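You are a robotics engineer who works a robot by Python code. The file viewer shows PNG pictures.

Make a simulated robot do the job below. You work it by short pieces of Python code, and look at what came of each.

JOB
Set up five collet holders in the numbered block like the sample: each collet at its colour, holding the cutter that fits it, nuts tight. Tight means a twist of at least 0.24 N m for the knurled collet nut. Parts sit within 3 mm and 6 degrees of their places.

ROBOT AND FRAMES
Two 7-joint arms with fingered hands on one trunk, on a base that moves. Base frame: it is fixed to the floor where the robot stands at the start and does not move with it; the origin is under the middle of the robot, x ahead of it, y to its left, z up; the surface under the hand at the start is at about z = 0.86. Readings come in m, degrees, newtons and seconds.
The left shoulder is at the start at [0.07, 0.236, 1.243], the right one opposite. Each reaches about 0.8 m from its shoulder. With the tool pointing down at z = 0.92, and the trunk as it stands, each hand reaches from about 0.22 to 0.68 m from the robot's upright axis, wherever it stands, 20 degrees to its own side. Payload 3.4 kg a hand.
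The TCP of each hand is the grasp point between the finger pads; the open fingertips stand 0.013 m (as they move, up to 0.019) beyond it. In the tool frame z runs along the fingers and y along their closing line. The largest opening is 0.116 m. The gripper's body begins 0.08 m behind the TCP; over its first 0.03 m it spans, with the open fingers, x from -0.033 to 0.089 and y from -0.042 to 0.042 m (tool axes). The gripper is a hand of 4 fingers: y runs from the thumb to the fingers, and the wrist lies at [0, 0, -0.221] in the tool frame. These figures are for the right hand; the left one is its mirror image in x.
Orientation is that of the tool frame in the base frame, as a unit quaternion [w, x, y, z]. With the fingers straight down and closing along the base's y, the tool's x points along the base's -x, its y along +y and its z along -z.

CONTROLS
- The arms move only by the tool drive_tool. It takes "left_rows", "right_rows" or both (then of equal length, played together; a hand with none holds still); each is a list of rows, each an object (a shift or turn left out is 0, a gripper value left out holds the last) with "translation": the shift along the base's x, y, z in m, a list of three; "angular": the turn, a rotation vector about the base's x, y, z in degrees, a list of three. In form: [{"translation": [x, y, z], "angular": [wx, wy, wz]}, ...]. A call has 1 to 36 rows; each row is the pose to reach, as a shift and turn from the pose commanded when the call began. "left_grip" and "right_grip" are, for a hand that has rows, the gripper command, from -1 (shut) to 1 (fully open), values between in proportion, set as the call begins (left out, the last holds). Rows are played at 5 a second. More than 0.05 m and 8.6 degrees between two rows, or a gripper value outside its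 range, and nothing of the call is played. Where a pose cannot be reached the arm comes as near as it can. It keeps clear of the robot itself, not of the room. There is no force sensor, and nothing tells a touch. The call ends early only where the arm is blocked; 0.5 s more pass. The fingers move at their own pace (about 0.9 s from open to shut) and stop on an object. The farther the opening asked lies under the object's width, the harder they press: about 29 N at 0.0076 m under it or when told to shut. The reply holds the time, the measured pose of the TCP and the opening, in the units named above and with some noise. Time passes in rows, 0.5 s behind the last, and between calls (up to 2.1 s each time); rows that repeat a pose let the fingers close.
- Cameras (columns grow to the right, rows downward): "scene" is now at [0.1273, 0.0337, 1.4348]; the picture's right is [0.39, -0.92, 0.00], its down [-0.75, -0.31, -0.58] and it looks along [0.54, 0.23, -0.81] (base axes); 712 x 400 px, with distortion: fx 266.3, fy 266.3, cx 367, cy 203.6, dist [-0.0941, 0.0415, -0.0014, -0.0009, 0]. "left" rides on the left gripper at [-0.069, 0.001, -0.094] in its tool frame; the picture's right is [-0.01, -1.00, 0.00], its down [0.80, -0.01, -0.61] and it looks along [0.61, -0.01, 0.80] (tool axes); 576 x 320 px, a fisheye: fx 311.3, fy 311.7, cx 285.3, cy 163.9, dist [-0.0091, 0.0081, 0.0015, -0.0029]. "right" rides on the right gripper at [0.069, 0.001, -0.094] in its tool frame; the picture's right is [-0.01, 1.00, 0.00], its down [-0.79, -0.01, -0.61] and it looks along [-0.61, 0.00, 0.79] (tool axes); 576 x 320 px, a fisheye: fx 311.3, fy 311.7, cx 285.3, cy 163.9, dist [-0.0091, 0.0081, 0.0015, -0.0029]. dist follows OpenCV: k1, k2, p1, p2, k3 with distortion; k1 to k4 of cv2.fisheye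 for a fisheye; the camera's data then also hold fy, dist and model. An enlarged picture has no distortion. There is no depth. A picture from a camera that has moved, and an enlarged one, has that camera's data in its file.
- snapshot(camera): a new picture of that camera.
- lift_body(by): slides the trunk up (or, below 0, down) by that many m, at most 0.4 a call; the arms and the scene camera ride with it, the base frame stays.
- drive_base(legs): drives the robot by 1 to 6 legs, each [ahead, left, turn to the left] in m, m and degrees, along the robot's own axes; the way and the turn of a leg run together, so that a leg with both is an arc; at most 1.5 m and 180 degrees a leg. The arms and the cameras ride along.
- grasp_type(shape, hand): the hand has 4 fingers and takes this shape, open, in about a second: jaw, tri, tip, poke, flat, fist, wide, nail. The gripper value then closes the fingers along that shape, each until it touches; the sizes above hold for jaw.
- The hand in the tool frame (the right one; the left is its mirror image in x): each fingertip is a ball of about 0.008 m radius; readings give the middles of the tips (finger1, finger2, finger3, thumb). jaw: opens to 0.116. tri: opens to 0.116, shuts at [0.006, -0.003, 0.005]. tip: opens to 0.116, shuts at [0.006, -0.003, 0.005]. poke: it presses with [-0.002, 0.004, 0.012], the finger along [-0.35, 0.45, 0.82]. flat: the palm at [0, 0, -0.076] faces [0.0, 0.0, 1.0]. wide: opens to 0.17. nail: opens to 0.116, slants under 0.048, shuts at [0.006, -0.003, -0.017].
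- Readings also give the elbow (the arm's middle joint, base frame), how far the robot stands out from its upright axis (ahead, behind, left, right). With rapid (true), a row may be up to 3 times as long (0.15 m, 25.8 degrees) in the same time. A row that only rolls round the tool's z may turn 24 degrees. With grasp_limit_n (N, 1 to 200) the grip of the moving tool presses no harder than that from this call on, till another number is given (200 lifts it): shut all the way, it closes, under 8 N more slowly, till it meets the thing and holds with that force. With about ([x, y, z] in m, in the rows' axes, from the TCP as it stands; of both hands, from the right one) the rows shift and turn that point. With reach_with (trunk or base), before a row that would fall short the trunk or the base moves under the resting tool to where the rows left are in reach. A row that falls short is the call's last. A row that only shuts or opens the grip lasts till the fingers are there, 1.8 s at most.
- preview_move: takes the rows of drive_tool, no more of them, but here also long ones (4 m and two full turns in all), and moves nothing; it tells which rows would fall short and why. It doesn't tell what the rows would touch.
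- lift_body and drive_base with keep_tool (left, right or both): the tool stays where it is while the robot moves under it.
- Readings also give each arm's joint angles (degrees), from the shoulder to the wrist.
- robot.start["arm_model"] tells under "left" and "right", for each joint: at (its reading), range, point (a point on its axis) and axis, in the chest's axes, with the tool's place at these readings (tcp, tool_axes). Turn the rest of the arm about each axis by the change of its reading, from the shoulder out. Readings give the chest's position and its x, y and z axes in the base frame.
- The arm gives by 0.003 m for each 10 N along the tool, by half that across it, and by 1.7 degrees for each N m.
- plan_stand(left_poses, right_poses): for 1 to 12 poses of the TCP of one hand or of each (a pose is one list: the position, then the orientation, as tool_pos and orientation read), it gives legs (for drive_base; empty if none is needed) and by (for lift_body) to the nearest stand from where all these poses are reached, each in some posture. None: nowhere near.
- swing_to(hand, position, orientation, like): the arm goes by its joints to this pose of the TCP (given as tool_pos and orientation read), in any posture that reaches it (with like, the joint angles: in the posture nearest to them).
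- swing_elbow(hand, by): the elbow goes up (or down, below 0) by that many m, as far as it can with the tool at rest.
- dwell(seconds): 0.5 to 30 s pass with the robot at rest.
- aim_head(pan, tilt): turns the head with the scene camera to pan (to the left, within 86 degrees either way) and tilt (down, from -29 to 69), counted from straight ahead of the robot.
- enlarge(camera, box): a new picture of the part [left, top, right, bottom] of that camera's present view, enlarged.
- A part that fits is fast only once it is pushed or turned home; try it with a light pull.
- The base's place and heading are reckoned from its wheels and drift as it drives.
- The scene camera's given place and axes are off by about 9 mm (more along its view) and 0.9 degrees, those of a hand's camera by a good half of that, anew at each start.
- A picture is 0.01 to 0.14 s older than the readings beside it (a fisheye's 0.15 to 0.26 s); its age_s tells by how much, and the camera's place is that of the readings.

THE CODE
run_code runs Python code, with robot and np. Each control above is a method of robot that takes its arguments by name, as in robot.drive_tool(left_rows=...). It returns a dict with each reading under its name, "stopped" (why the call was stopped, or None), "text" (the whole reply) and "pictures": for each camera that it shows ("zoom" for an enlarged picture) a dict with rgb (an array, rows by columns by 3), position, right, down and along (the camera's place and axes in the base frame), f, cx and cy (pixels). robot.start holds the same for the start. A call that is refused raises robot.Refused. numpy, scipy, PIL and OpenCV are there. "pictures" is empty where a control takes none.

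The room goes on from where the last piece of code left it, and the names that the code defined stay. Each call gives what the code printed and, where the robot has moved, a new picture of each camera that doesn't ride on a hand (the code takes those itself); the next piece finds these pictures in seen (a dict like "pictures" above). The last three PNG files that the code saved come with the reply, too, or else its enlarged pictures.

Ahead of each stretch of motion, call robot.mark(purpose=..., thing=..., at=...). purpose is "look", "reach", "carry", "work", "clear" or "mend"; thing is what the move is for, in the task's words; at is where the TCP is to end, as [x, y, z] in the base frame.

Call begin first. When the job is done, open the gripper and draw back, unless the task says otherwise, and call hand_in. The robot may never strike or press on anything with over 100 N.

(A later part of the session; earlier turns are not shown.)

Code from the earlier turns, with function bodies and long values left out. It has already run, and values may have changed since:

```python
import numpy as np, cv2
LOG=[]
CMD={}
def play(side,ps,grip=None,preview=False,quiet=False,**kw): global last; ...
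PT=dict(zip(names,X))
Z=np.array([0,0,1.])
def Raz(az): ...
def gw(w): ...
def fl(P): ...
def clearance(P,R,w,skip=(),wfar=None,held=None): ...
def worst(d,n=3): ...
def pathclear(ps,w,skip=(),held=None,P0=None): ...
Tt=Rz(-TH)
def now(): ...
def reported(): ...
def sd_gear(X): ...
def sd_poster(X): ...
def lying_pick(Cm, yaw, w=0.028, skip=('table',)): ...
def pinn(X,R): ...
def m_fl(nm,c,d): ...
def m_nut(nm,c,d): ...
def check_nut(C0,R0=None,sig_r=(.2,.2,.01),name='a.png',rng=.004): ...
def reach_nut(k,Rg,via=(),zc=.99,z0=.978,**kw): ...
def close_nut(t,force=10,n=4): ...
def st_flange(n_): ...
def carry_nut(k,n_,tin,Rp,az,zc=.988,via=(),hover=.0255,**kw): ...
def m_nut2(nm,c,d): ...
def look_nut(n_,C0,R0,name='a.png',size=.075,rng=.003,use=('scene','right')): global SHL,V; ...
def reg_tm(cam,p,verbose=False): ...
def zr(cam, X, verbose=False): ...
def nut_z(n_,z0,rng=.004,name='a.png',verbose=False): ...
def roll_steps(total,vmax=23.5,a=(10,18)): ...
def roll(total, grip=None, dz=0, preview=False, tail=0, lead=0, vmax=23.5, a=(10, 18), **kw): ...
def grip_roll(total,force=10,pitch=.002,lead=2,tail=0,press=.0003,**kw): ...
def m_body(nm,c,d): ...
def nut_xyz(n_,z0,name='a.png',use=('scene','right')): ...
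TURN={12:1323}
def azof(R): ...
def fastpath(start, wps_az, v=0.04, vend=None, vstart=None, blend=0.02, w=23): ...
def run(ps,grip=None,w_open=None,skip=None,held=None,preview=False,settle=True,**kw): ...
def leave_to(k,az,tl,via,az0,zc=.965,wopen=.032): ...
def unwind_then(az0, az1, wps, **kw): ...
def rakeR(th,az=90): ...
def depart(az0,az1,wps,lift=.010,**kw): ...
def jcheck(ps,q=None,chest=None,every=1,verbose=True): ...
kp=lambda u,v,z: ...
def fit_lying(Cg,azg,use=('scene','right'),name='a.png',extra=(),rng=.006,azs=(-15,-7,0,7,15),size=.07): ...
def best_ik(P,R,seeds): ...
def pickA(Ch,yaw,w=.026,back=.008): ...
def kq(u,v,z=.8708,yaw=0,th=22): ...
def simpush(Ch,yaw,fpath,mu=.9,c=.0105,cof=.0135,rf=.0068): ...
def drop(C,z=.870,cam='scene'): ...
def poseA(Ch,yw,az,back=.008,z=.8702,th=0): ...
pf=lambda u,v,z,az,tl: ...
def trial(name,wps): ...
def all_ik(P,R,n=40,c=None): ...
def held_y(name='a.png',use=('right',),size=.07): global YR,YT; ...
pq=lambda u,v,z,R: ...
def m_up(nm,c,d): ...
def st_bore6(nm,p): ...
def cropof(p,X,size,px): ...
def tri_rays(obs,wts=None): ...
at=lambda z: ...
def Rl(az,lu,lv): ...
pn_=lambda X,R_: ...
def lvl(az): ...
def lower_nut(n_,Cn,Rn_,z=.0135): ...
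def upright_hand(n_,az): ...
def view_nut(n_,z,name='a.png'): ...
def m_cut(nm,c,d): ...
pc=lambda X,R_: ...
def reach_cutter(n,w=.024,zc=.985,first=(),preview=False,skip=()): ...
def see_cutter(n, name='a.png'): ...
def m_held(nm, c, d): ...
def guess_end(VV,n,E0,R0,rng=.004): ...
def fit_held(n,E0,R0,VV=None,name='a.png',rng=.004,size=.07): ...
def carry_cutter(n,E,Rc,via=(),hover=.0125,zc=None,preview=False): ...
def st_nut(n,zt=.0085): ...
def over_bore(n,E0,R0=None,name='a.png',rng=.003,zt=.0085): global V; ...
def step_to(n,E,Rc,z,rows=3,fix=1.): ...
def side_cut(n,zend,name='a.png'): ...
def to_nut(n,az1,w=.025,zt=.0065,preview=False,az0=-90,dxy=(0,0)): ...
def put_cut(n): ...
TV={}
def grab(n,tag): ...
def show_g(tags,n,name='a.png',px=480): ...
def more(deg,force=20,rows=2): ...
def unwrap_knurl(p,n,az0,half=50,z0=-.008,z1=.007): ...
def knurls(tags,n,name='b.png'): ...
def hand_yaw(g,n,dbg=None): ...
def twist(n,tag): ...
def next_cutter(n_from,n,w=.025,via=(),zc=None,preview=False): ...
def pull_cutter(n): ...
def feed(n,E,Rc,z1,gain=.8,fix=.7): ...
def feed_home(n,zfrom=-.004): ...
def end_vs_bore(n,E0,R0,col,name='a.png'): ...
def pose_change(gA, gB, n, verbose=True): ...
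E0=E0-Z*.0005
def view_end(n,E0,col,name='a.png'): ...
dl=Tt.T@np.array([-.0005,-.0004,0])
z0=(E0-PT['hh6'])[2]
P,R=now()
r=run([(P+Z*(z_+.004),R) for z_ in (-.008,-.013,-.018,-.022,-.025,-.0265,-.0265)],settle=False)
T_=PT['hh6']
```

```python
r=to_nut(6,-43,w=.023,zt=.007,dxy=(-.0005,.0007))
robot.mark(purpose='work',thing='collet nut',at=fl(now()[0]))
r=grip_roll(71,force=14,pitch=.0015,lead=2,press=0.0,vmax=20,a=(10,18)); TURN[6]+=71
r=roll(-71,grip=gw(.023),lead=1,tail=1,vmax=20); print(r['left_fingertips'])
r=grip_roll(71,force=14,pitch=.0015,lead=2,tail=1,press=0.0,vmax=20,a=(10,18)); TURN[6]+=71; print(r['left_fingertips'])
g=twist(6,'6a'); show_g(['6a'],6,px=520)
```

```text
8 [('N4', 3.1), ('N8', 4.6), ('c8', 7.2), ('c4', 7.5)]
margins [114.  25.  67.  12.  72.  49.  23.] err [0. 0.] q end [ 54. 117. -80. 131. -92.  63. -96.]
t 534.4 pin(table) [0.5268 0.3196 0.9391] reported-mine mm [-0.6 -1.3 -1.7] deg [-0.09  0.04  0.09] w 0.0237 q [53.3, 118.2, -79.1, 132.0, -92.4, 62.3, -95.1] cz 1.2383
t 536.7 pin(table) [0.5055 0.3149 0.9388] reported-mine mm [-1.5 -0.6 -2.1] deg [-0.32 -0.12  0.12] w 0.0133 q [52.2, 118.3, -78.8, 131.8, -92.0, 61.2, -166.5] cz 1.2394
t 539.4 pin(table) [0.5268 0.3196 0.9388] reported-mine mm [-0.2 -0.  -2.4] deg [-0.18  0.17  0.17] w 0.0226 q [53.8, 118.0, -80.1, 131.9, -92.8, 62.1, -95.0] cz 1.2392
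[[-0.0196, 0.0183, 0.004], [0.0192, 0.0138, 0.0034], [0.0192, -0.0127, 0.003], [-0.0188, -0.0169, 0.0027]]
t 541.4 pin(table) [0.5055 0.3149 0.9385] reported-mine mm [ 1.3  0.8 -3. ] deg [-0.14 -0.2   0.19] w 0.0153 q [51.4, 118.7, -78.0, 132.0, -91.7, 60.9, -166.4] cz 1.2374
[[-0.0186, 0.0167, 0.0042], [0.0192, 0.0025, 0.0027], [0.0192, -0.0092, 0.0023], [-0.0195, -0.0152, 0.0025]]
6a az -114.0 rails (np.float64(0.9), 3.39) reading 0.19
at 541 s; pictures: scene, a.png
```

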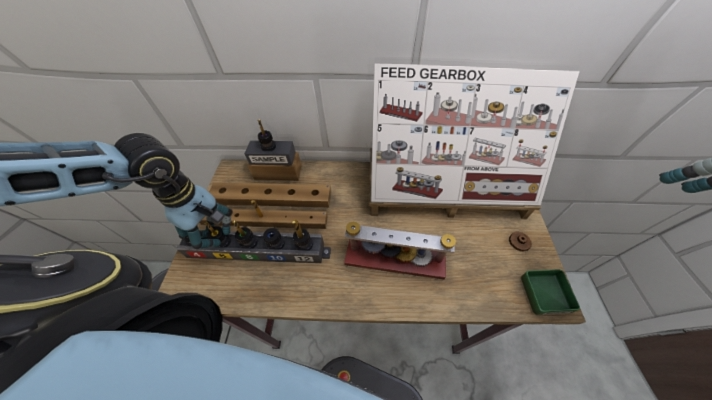

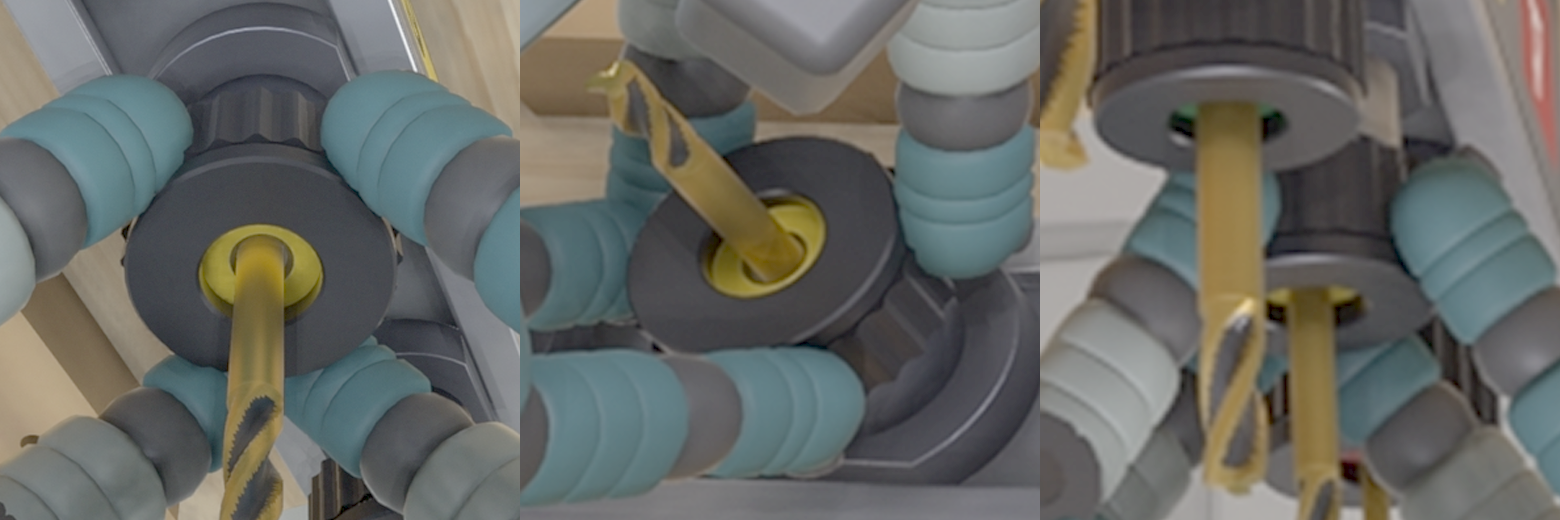

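```python
r=roll(-71,grip=gw(.023),lead=1,tail=1,vmax=20)
r=grip_roll(8,force=20,pitch=.0015,lead=3,tail=1,press=0.0,vmax=8,a=(8,8)); TURN[6]+=8; print(r['left_fingertips'])
g=twist(6,'6b')
r=more(26); TURN[6]+=26; g=twist(6,'6c'); print(pose_change(TV['6c'],TV['6b'],6)[0]); knurls(['6b','6c'],6); show_g(['6c'],6,px=520)
```

```text
t 544.1 pin(table) [0.5268 0.3196 0.9385] reported-mine mm [-1.1  0.7 -2.4] deg [ 0.02 -0.21  0.21] w 0.0199 q [54.1, 118.1, -80.2, 132.1, -93.2, 62.1, -94.7] cz 1.2399
t 545.6 pin(table) [0.5249 0.3178 0.9385] reported-mine mm [-0.6  0.  -2.4] deg [-0.17 -0.27  0.44] w 0.0152 q [53.6, 118.3, -80.0, 132.1, -93.0, 61.7, -102.8] cz 1.2399
[[-0.0187, 0.014, 0.004], [0.0186, 0.0017, 0.0021], [0.0195, -0.004, -0.0012], [-0.0202, -0.015, 0.0032]]
6b az -51.0 rails (np.float64(0.44), 1.69) reading 0.39
t 553.4 pin(table) [0.5174 0.3139 0.9384] reported-mine mm [-0.8  1.2 -1.7] deg [0.08 0.   0.56] w 0.0143 q [53.8, 118.2, -79.9, 131.9, -92.6, 62.2, -128.9] cz 1.2394
[[-0.0198, 0.0155, 0.0051], [0.0186, 0.0005, 0.0029], [0.0188, -0.0034, -0.0011], [-0.0193, -0.0149, 0.0033]]
6c az -77.0 rails (np.float64(0.64), 2.25) reading 0.56
[(-0.18, 0.94, 104904)]
at 553 s; pictures: scene, b.png, a.png
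```

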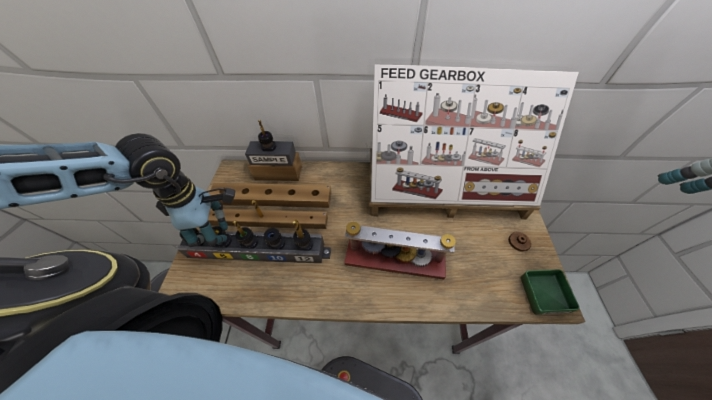

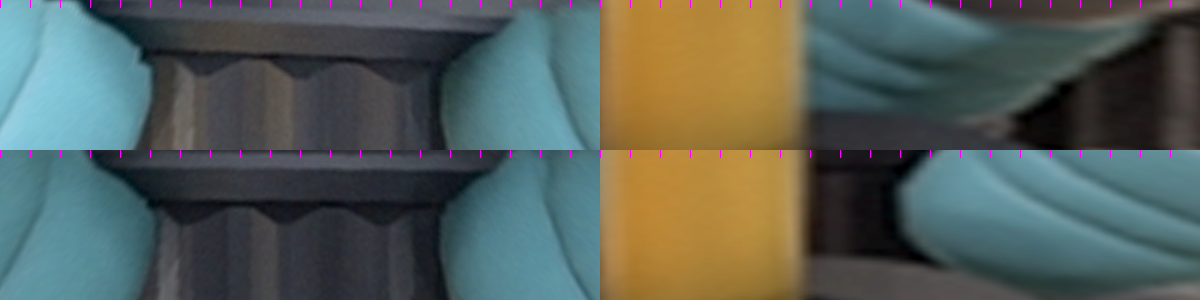

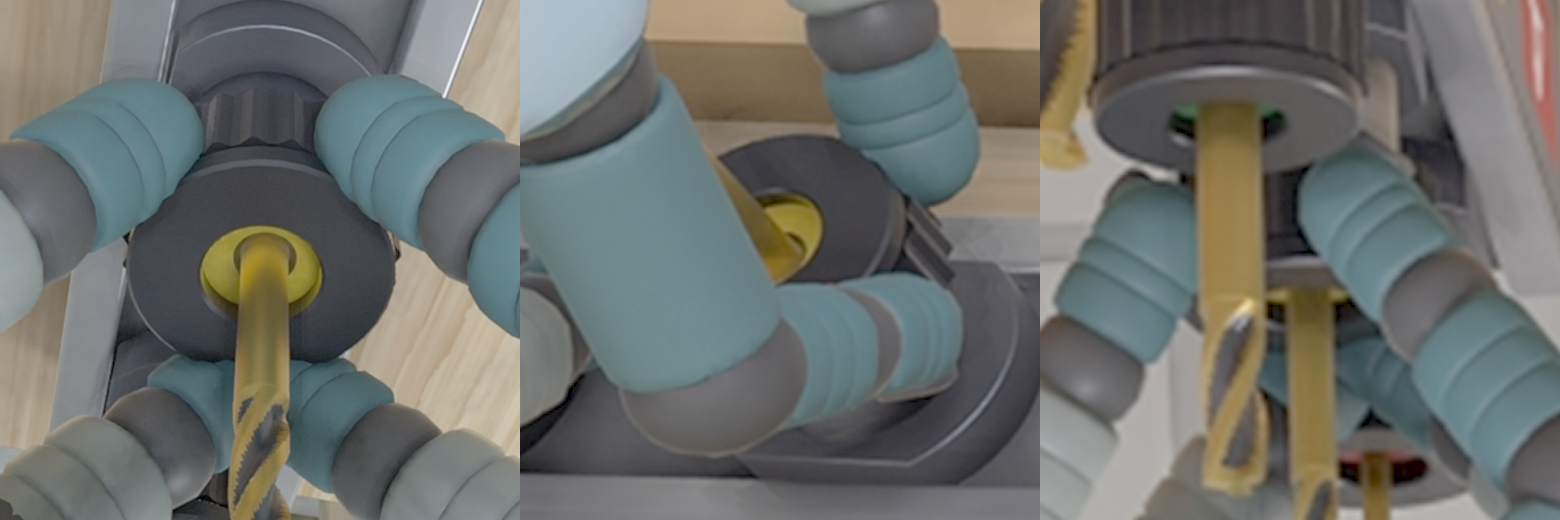

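```python
r=more(18); TURN[6]+=18; g=twist(6,'6d'); print(pose_change(TV['6d'],TV['6b'],6)[0]); knurls(['6b','6c','6d'],6); show_g(['6d'],6,px=520)
```

```text
t 554.7 pin(table) [0.5115 0.3134 0.9383] reported-mine mm [ 1.1  2.  -0.9] deg [ 0.04 -0.28  0.36] w 0.0143 q [52.8, 118.2, -79.0, 132.0, -92.6, 61.8, -146.7] cz 1.2394
[[-0.0198, 0.0155, 0.0051], [0.0186, 0.0005, 0.0029], [0.0189, -0.0044, -0.0012], [-0.0193, -0.0149, 0.0033]]
6d az -95.0 rails (np.float64(0.36), 2.94) reading 0.36
[(-0.09, 0.86, 88992)]
at 555 s; pictures: scene, b.png, a.png
```

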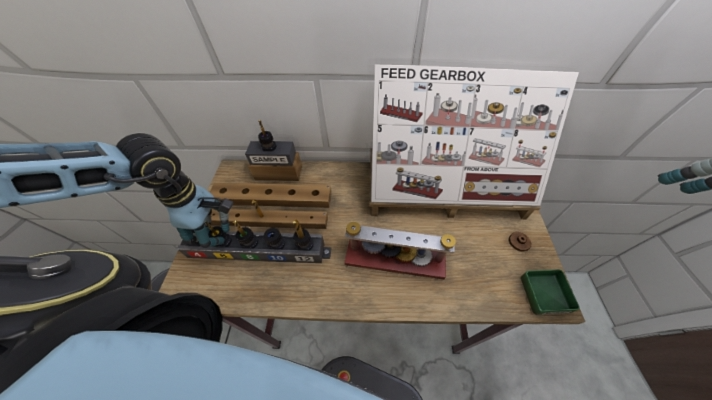

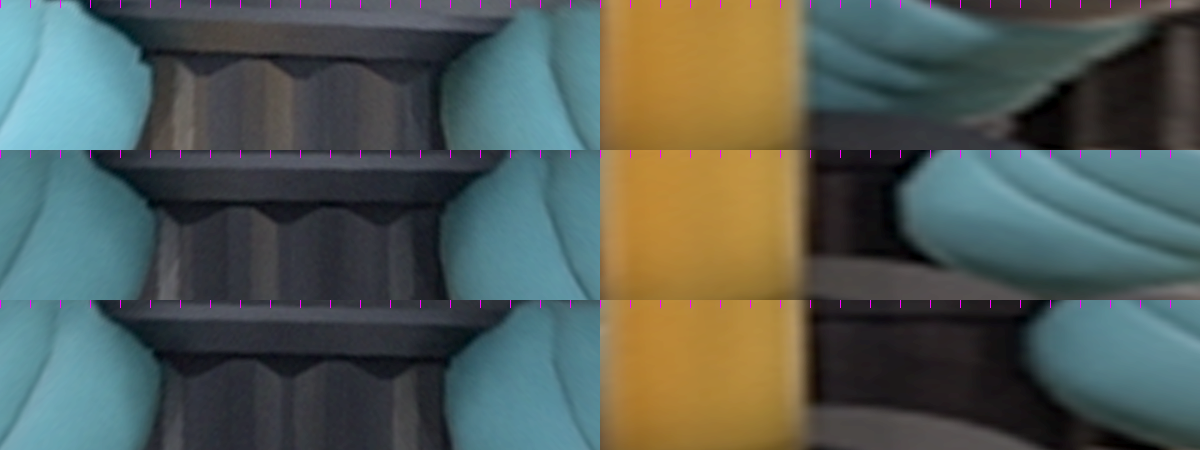

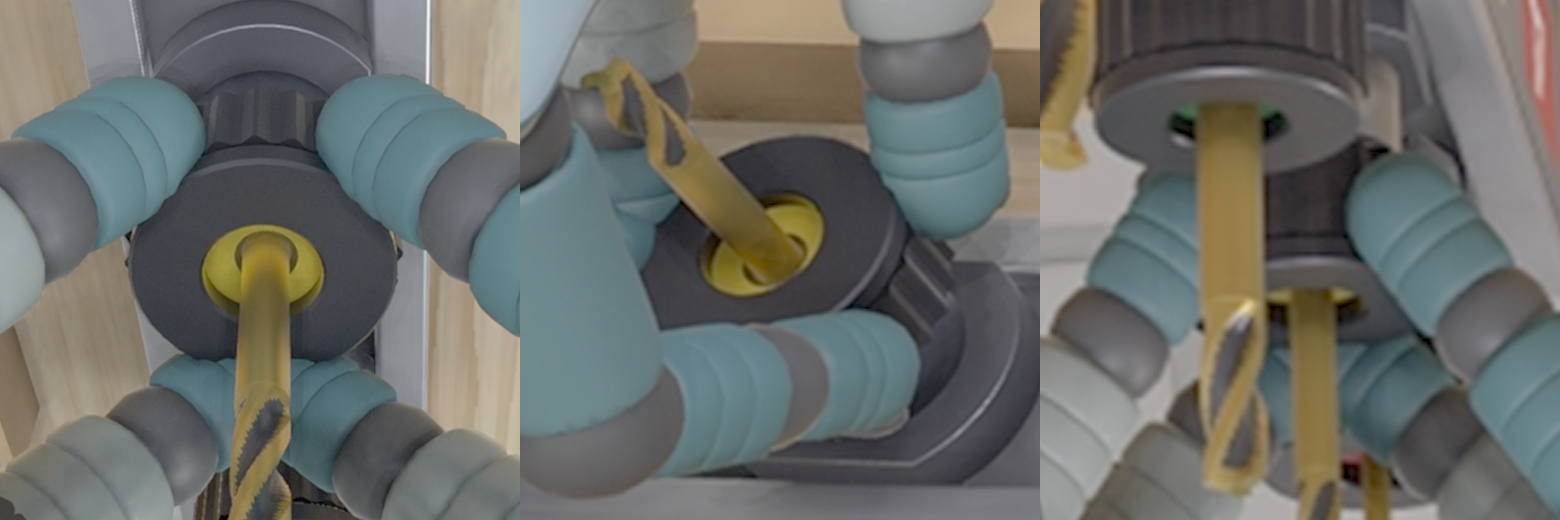

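```python
r=more(20); TURN[6]+=20; g=twist(6,'6e'); print(pose_change(TV['6e'],TV['6d'],6)[0],pose_change(TV['6a'],TV['6d'],6)[0]); knurls(['6c','6d','6e'],6); show_g(['6a','6e'],6,px=520)
```

```text
t 556.0 pin(table) [0.5052 0.315  0.9382] reported-mine mm [ 0.6  1.1 -1.1] deg [ 0.18 -0.31  0.29] w 0.014 q [51.7, 118.4, -78.2, 132.0, -92.4, 61.2, -166.9] cz 1.2394
[[-0.0198, 0.0155, 0.0051], [0.0186, 0.0005, 0.0029], [0.0189, -0.0044, -0.0012], [-0.0193, -0.0149, 0.0033]]
6e az -115.0 rails (np.float64(0.18), 3.42) reading 0.29
[(0.15, 0.98, 152067)] [(-0.34, 0.96, 154110)]
at 556 s; pictures: scene, b.png, a.png
```

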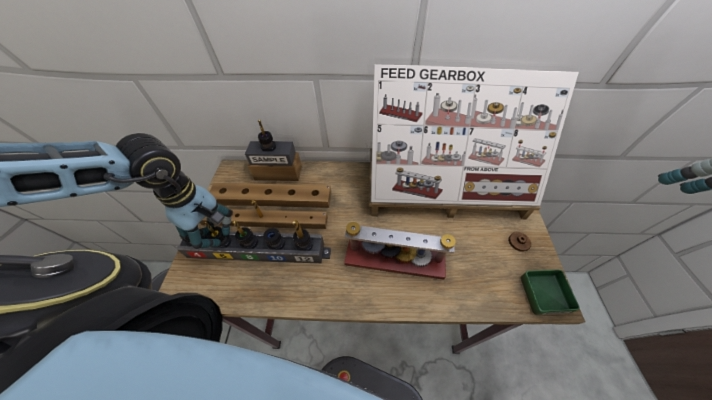

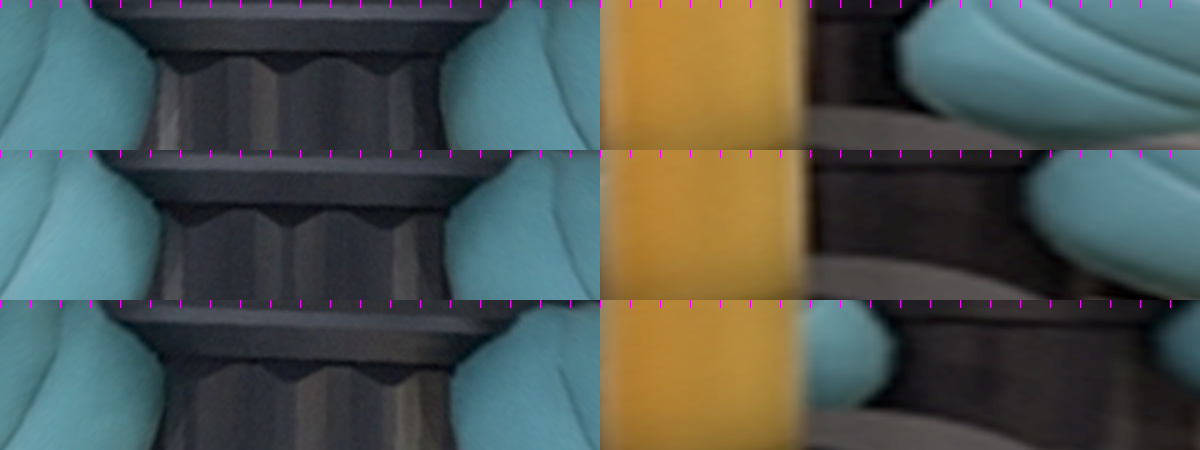

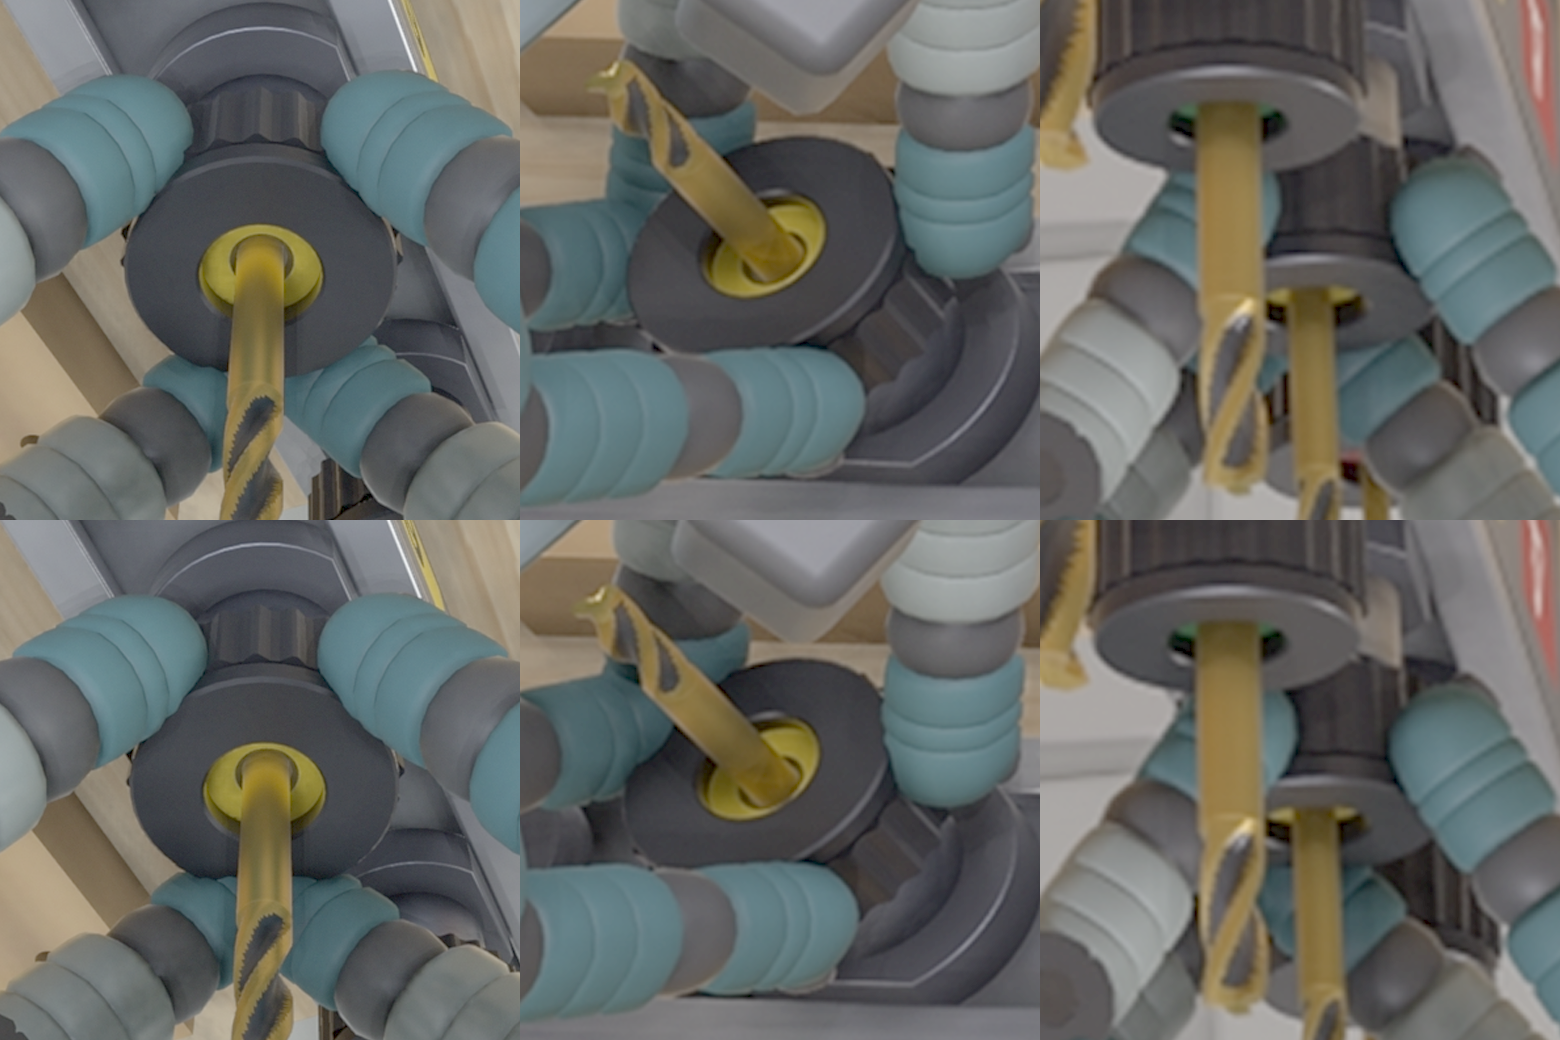

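```python
print(now())
print(TURN)
print(list(TV.keys()))
```

```text
(array([0.3535, 0.4984, 0.9432]), array([[ 0.0572,  0.9984, -0.    ],
       [ 0.9984, -0.0572,  0.    ],
       [-0.    , -0.    , -1.    ]]))
{12: 1525.5, 10: 1323, 8: 1515, 6: 1534, 4: 1530}
['0', '1', '2', '3', '4', '5', '6', '8a', '8b', '4a', '4b', '4c', '4d', '4e', '4f', '6a', '6b', '6c', '6d', '6e']
at 556 s; pictures: none, as the robot has not moved
```

```python
for k,g in TV.items(): print(k,round(azof(g['pose'][1]),1),np.round(g['tips']*1000,1).tolist())
print(PT['hh6'],now()[0],reported()[0])
show_g(['6c','6d','6e'],6)
```

```text
0 70.0 [[-18.8, 20.2, 5.3], [18.7, 20.3, 3.9], [18.7, -20.0, 5.5], [-19.2, -21.1, 4.6]]
1 -30.0 [[-18.7, 14.3, 3.9], [19.1, 6.5, 2.3], [19.3, -7.6, 2.7], [-19.4, -13.6, 4.1]]
2 -52.5 [[-18.7, 14.3, 3.9], [19.1, 6.5, 2.3], [19.3, -7.6, 2.7], [-20.1, -12.5, 3.2]]
3 -75.0 [[-18.7, 14.3, 3.9], [19.1, 6.5, 2.3], [19.3, -7.6, 2.7], [-20.1, -12.5, 3.2]]
4 -112.5 [[-18.7, 14.3, 3.9], [19.1, 6.5, 2.3], [19.3, -7.6, 2.7], [-20.1, -12.5, 3.2]]
5 -124.5 [[-18.7, 14.3, 3.9], [18.4, 5.4, 3.1], [19.3, -7.6, 2.7], [-20.1, -12.5, 3.2]]
6 -132.5 [[-19.0, 14.4, 3.7], [19.1, 4.4, 1.7], [19.3, -7.6, 2.7], [-20.0, -12.0, 3.0]]
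8a 110.0 [[-19.7, 19.9, 5.1], [18.9, 20.2, 5.0], [18.3, -20.3, 5.7], [-17.7, -19.9, 5.0]]
8b -85.0 [[-18.9, 13.1, 3.4], [19.8, 4.0, 1.0], [19.5, -8.3, 3.5], [-23.0, -5.9, 0.6]]
4a -25.0 [[-18.9, 11.4, 3.7], [18.5, 8.5, 3.6], [19.0, -10.9, 3.6], [-20.3, -9.6, 3.1]]
4b -45.0 [[-18.9, 11.4, 3.7], [19.4, 8.1, 2.6], [19.0, -10.9, 3.6], [-20.7, -9.1, 2.3]]
4c -61.0 [[-18.9, 11.4, 3.7], [18.4, 7.3, 2.6], [19.0, -10.9, 3.6], [-21.5, -7.5, 2.3]]
4d -77.0 [[-18.9, 12.4, 3.4], [19.0, 2.2, 0.6], [19.2, -7.2, 2.7], [-23.1, -3.6, 0.4]]
4e -77.0 [[-18.9, 20.3, 4.7], [19.0, 20.1, 4.9], [18.3, -21.2, 4.9], [-17.7, -20.3, 4.9]]
4f -90.0 [[-19.5, 10.0, 2.8], [19.1, 5.3, 1.9], [19.7, -11.2, 3.4], [-22.4, 2.6, -3.2]]
6a -114.0 [[-18.6, 16.7, 4.2], [19.2, 2.5, 2.7], [19.2, -9.2, 2.3], [-19.5, -15.2, 2.5]]
6b -51.0 [[-18.7, 14.0, 4.0], [18.6, 1.7, 2.1], [19.5, -4.0, -1.2], [-20.2, -15.0, 3.2]]
6c -77.0 [[-19.8, 15.5, 5.1], [18.6, 0.5, 2.9], [18.8, -3.4, -1.1], [-19.3, -14.9, 3.3]]
6d -95.0 [[-19.8, 15.5, 5.1], [18.6, 0.5, 2.9], [18.9, -4.4, -1.2], [-19.3, -14.9, 3.3]]
6e -115.0 [[-19.8, 15.5, 5.1], [18.6, 0.5, 2.9], [18.9, -4.4, -1.2], [-19.3, -14.9, 3.3]]
[0.3542 0.4979 0.9371] [0.3535 0.4984 0.9432] [0.3536 0.4996 0.9421]
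at 556 s; pictures: a.png
```

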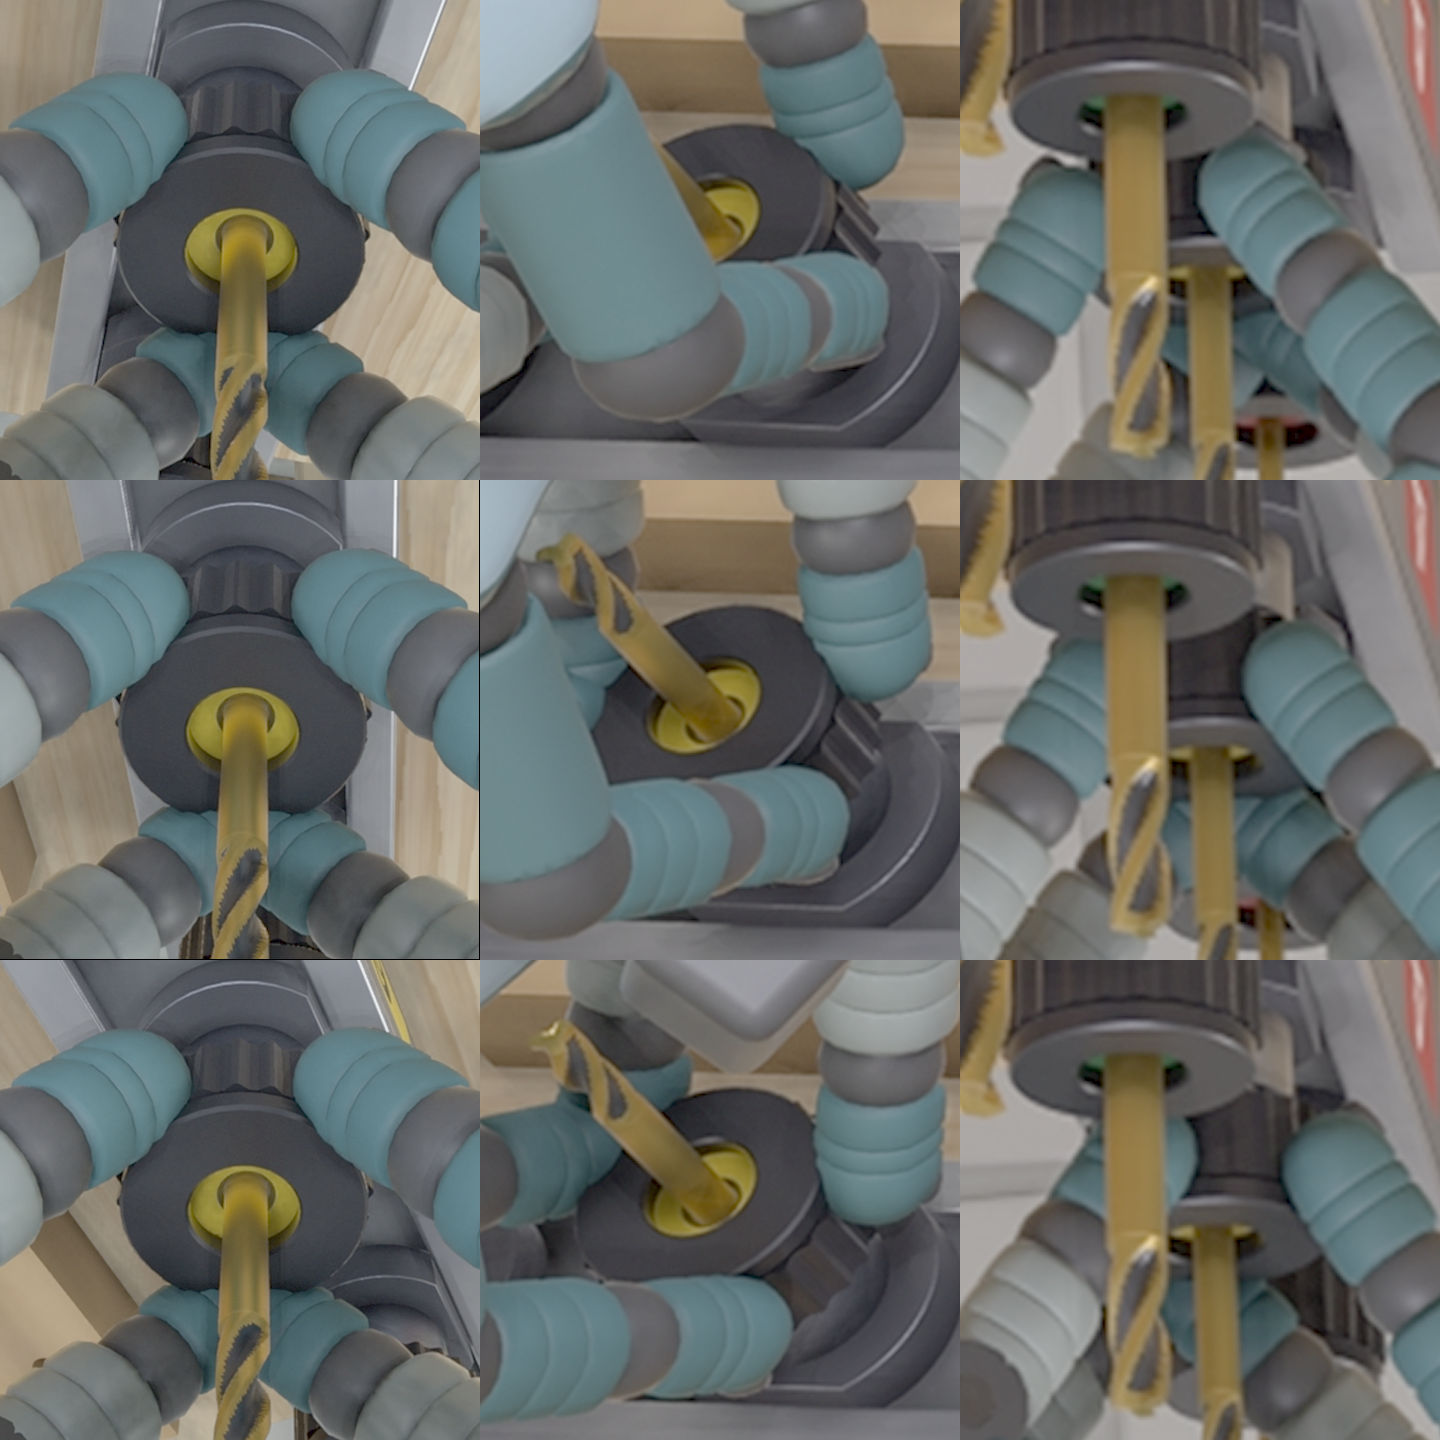

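```python
robot.mark(purpose='work',thing='collet nut',at=fl(now()[0]))
r=roll(-72,grip=gw(.023),lead=2,tail=1,vmax=20); print(r['left_fingertips'])
twist(6,'6f')
r=grip_roll(12,force=20,pitch=.0015,lead=3,tail=1,press=0,vmax=8,a=(8,8)); print(r['left_fingertips']); TURN[6]+=12
twist(6,'6g')
show_g(['6f','6g'],6)
```

```text
t 558.9 pin(table) [0.5268 0.3196 0.9382] reported-mine mm [-0.2  0.5 -2.4] deg [-0.08  0.07  0.17] w 0.0203 q [53.2, 118.1, -79.2, 132.0, -92.3, 62.2, -95.1] cz 1.2398
[[-0.019, 0.0188, 0.0029], [0.0187, 0.0064, 0.0018], [0.0181, -0.0083, -0.0004], [-0.019, -0.0162, 0.0035]]
6f az -43.0 rails (np.float64(-0.04), 1.94) reading 0.17
t 560.8 pin(table) [0.5239 0.317  0.9382] reported-mine mm [-0.2  0.9 -2.9] deg [-0.12  0.07  0.36] w 0.0152 q [52.5, 118.3, -78.9, 131.9, -92.4, 61.6, -106.9] cz 1.2377
[[-0.0194, 0.0149, 0.0031], [0.0195, 0.0019, 0.0029], [0.0191, -0.0078, 0.002], [-0.0193, -0.0138, 0.0032]]
6g az -55.0 rails (np.float64(0.38), 2.28) reading 0.36
at 561 s; pictures: scene, a.png
```

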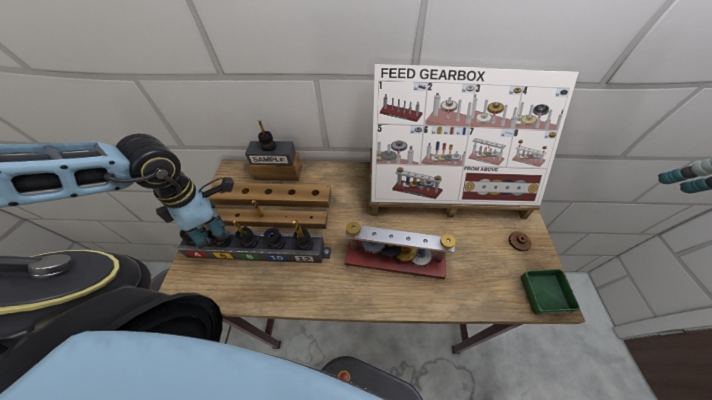

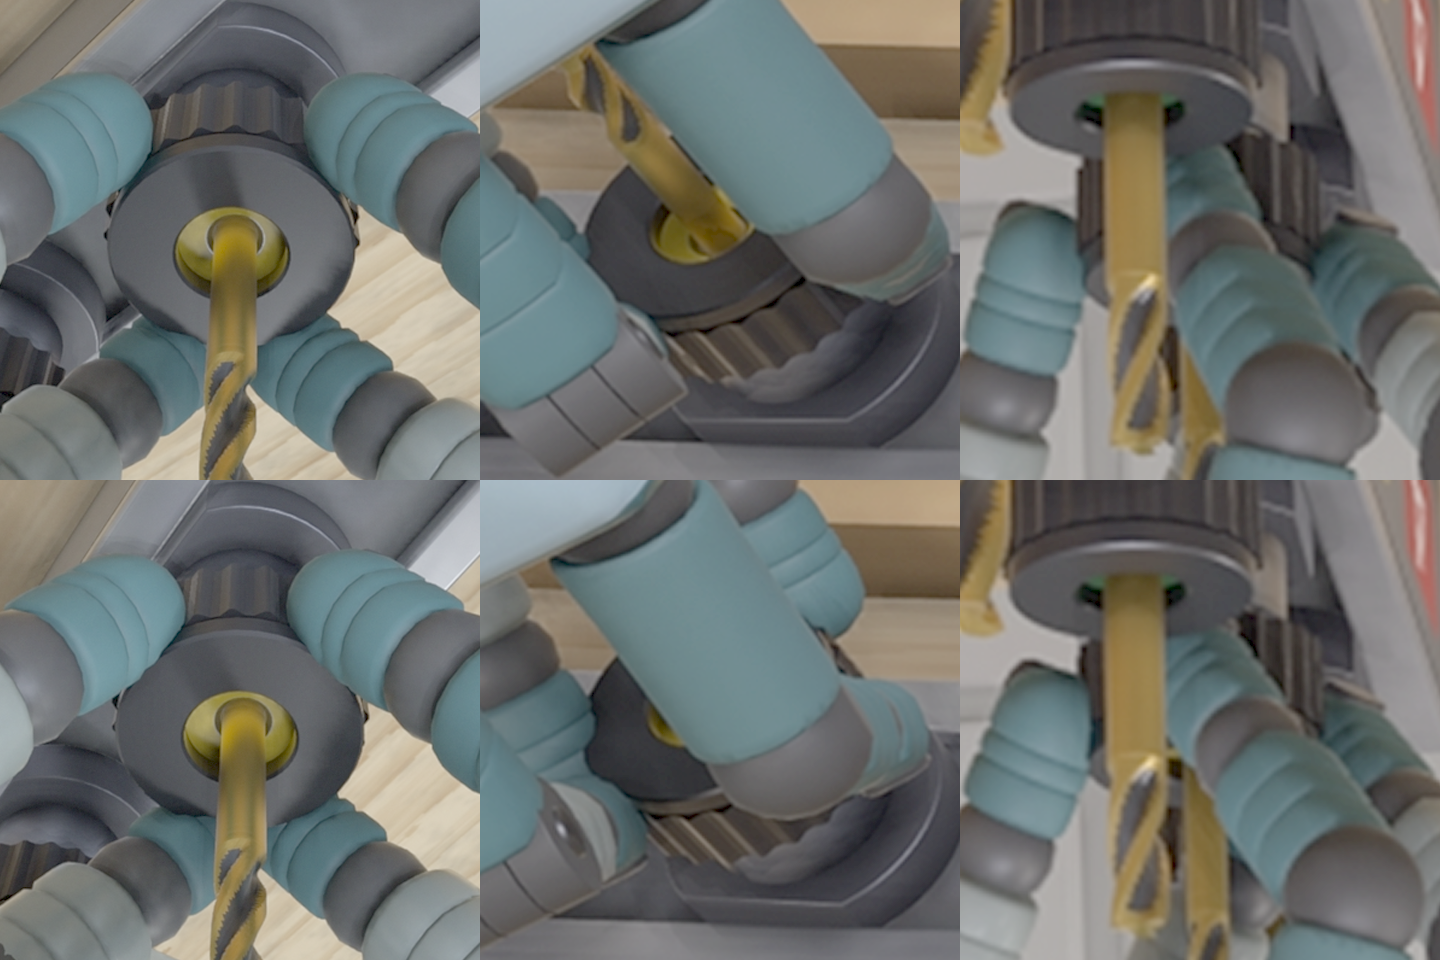

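```python
for e in LOG[-26:]:
    r=e[0]
    try: print(r['t'],round(r['left_joint angles'][6]),r['left_grip_width'],np.round(np.array(r['left_fingertips'])*1000,1).tolist(), r.get('stopped'))
    except Exception as ex: print(ex)
print(gw(.023),gw(.025),gw(.03))
knurls(['6a','6b','6c','6d','6e','6f','6g'],6)
```

```text
505.9 53 0.0235 [[-18.8, 20.0, 4.9], [18.4, 19.9, 5.6], [19.3, -20.1, 4.8], [-17.8, -20.6, 5.1]] None
509.2 -92 0.0109 [[-18.9, 11.4, 3.7], [18.5, 8.5, 3.6], [19.0, -10.9, 3.6], [-20.3, -9.6, 3.1]] None
510.2 -112 0.0105 [[-18.9, 11.4, 3.7], [19.4, 8.1, 2.6], [19.0, -10.9, 3.6], [-20.7, -9.1, 2.3]] None
511.1 -127 0.0098 [[-18.9, 11.4, 3.7], [18.4, 7.3, 2.6], [19.0, -10.9, 3.6], [-21.5, -7.5, 2.3]] None
512.2 -143 0.0074 [[-18.9, 12.4, 3.4], [19.0, 2.2, 0.6], [19.2, -7.2, 2.7], [-23.1, -3.6, 0.4]] None
514.1 -143 0.0223 [[-18.9, 20.3, 4.7], [19.0, 20.1, 4.9], [18.3, -21.2, 4.9], [-17.7, -20.3, 4.9]] None
516.5 -156 0.0068 [[-19.5, 10.0, 2.8], [19.1, 5.3, 1.9], [19.7, -11.2, 3.4], [-22.4, 2.6, -3.2]] None
520.2 -162 0.0237 [[-17.9, 20.5, 5.7], [19.2, 20.4, 4.1], [19.2, -19.7, 5.1], [-18.8, -19.5, 4.2]] None
522.0 -162 0.0002 [[-18.6, 11.1, 4.8], [18.7, 6.5, 4.7], [19.4, -6.2, 4.1], [-19.4, -6.3, 5.1]] None
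525.1 -163 0.0002 [[-18.6, 11.1, 4.8], [18.7, 6.5, 4.7], [19.4, -6.2, 4.1], [-19.4, -6.3, 5.1]] None
527.6 -150 0.0002 [[-18.6, 11.1, 4.8], [18.7, 6.5, 4.7], [19.4, -6.2, 4.1], [-19.1, -7.6, 5.4]] None
528.6 -150 0.0002 [[-18.6, 11.1, 4.8], [18.7, 6.5, 4.7], [19.4, -6.2, 4.1], [-19.1, -7.6, 5.4]] None
529.2 -150 0.0002 [[-18.6, 11.1, 4.8], [18.7, 6.5, 4.7], [19.4, -6.2, 4.1], [-19.1, -7.6, 5.4]] None
530.7 -150 0.0002 [[-18.6, 11.1, 4.8], [18.7, 6.5, 4.7], [19.4, -6.2, 4.1], [-19.1, -7.6, 5.4]] None
532.3 -148 0.0002 [[-18.6, 11.1, 4.8], [18.7, 6.5, 4.7], [19.4, -6.2, 4.1], [-19.1, -7.6, 5.4]] None
534.4 -95 0.0237 [[-18.7, 19.2, 4.9], [19.4, 18.0, 3.7], [18.6, -18.7, 3.9], [-18.9, -18.9, 5.0]] None
536.7 -166 0.0133 [[-19.1, 15.2, 3.8], [18.9, 9.6, 3.1], [18.9, -7.0, 2.8], [-19.9, -12.0, 3.3]] None
539.4 -95 0.0226 [[-19.6, 18.3, 4.0], [19.2, 13.8, 3.4], [19.2, -12.7, 3.0], [-18.8, -16.9, 2.7]] None
541.4 -166 0.0153 [[-18.6, 16.7, 4.2], [19.2, 2.5, 2.7], [19.2, -9.2, 2.3], [-19.5, -15.2, 2.5]] None
544.1 -95 0.0199 [[-19.6, 17.6, 4.3], [19.6, 8.3, 3.0], [18.4, -13.7, 2.4], [-18.8, -17.1, 2.9]] None
545.6 -103 0.0152 [[-18.7, 14.0, 4.0], [18.6, 1.7, 2.1], [19.5, -4.0, -1.2], [-20.2, -15.0, 3.2]] None
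553.4 -129 0.0143 [[-19.8, 15.5, 5.1], [18.6, 0.5, 2.9], [18.8, -3.4, -1.1], [-19.3, -14.9, 3.3]] None
554.7 -147 0.0143 [[-19.8, 15.5, 5.1], [18.6, 0.5, 2.9], [18.9, -4.4, -1.2], [-19.3, -14.9, 3.3]] None
556.0 -167 0.014 [[-19.8, 15.5, 5.1], [18.6, 0.5, 2.9], [18.9, -4.4, -1.2], [-19.3, -14.9, 3.3]] None
558.9 -95 0.0203 [[-19.0, 18.8, 2.9], [18.7, 6.4, 1.8], [18.1, -8.3, -0.4], [-19.0, -16.2, 3.5]] None
560.8 -107 0.0152 [[-19.4, 14.9, 3.1], [19.5, 1.9, 2.9], [19.1, -7.8, 2.0], [-19.3, -13.8, 3.2]] None
-0.603448275862069 -0.5689655172413792 -0.48275862068965525
at 561 s; pictures: b.png
```

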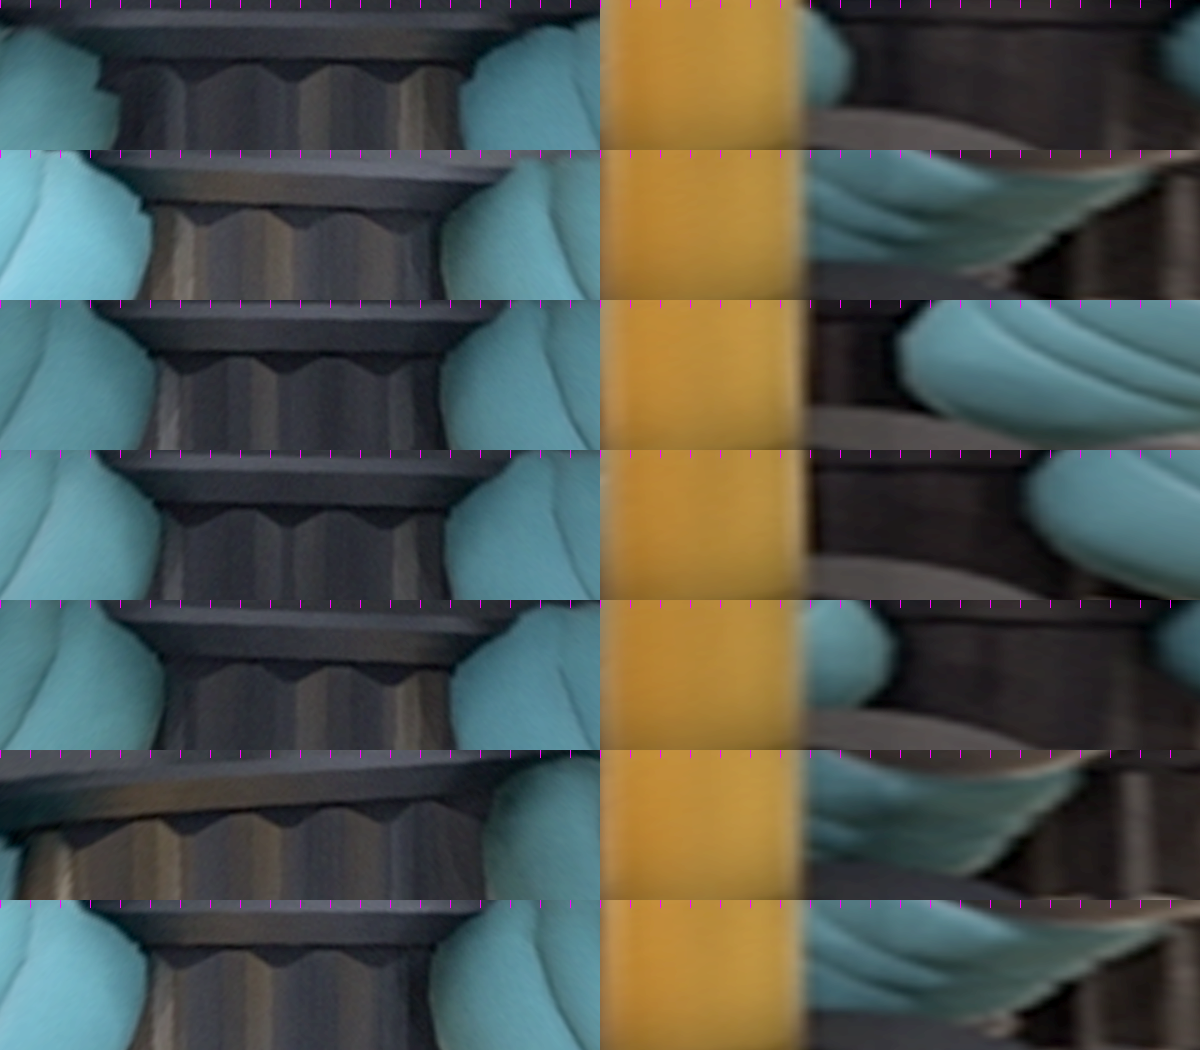

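```python
r=grip_roll(60,force=20,pitch=.0015,lead=0,tail=1,press=0,vmax=16,a=(10,16)); print(r['left_fingertips']); TURN[6]+=60
twist(6,'6h')
P,R=now()
for w in (.023,.025,.027,.03,.034):
    for az in (-115,-90,-60,-55,-50,-47,-43):
        c=pathclear([(P,Raz(az))]*2,w,['table','N6','K6','Hhole6','c6'],P0=(P,Raz(az))); print(w,az,c[0],end=' | ')
    print()
knurls(['6g','6h'],6)
```

```text
t 562.6 pin(table) [0.5052 0.315  0.9379] reported-mine mm [ 2.4  1.  -1. ] deg [-0.09 -0.53  0.4 ] w 0.0142 q [51.3, 118.7, -77.8, 132.1, -92.0, 60.8, -167.0] cz 1.2384
[[-0.0194, 0.0149, 0.0031], [0.0195, 0.0019, 0.0029], [0.0191, -0.0078, 0.002], [-0.0206, -0.0135, 0.003]]
6h az -115.0 rails (np.float64(0.42), 3.29) reading 0.4
0.023 -115 ('N4', 11.5) | 0.023 -90 ('block', 20.6) | 0.023 -60 ('N4', 8.8) | 0.023 -55 ('N4', 6.6) | 0.023 -50 ('N4', 4.8) | 0.023 -47 ('N4', 3.7) | 0.023 -43 ('N4', 2.4) | 
0.025 -115 ('N4', 11.5) | 0.025 -90 ('block', 20.6) | 0.025 -60 ('N4', 8.7) | 0.025 -55 ('N4', 6.4) | 0.025 -50 ('N4', 4.4) | 0.025 -47 ('N4', 3.4) | 0.025 -43 ('N4', 2.2) | 
0.027 -115 ('N4', 11.6) | 0.027 -90 ('block', 20.6) | 0.027 -60 ('N4', 8.7) | 0.027 -55 ('N4', 6.3) | 0.027 -50 ('N4', 4.1) | 0.027 -47 ('N4', 3.1) | 0.027 -43 ('N4', 1.9) | 
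0.03 -115 ('N4', 11.7) | 0.03 -90 ('block', 20.6) | 0.03 -60 ('N4', 8.7) | 0.03 -55 ('N4', 6.1) | 0.03 -50 ('N4', 3.7) | 0.03 -47 ('N4', 2.5) | 0.03 -43 ('N4', 1.2) | 
0.034 -115 ('N4', 11.8) | 0.034 -90 ('block', 20.6) | 0.034 -60 ('N4', 8.8) | 0.034 -55 ('N4', 5.9) | 0.034 -50 ('N4', 3.3) | 0.034 -47 ('N4', 2.0) | 0.034 -43 ('N4', 0.4) |
at 563 s; pictures: scene, b.png
```

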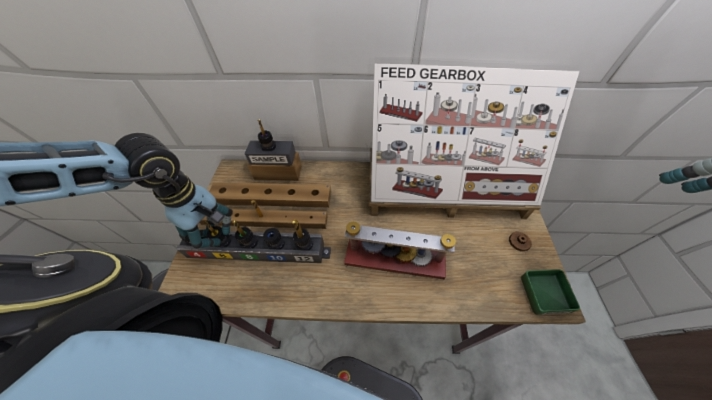

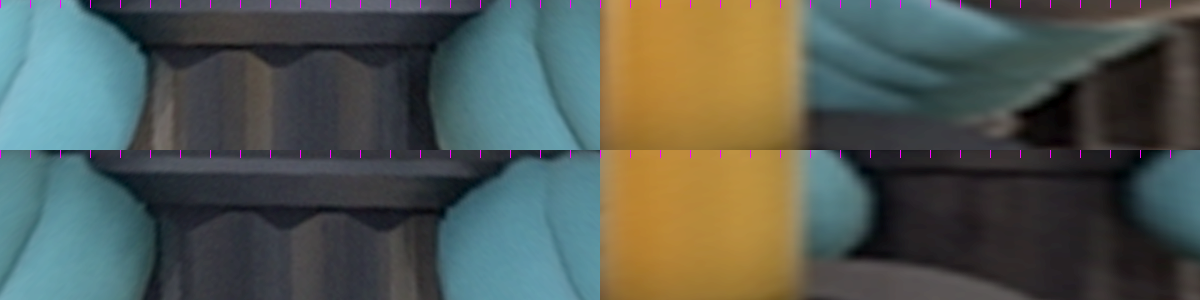

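```python
def open_ok(r,w): 
    t=np.array(r['left_fingertips']); return np.abs(t[:,1]).min()>w/2+.008-.003
P,R=CMD['left']; r=play('left',[(P,R)],grip=gw(.03),quiet=True); print(r['t'],r['left_fingertips'])
twist(6,'6i')
if open_ok(r,.03):
    r=roll(-68,tail=0,vmax=22); print(r['left_fingertips'])
    twist(6,'6j')
    show_g(['6i','6j'],6)
else: show_g(['6i'],6)
```

```text
564.1 [[-0.0191, 0.024, 0.0041], [0.019, 0.0245, 0.0039], [0.0192, -0.0232, 0.0041], [-0.0192, -0.0229, 0.0038]]
6i az -115.0 rails (np.float64(0.24), 3.53) reading 0.22
t 565.7 pin(table) [0.5259 0.3186 0.9379] reported-mine mm [-1.5 -1.2 -1.4] deg [ 0.06 -0.38  0.01] w 0.0311 q [53.5, 118.3, -80.0, 132.4, -93.3, 61.6, -98.8] cz 1.2392
[[-0.0188, 0.0234, 0.0049], [0.0197, 0.0237, 0.0054], [0.0192, -0.0232, 0.0041], [-0.0192, -0.0229, 0.0038]]
6j az -47.0 rails (np.float64(-1.42), 2.16) reading 0.01
at 566 s; pictures: scene, a.png
```

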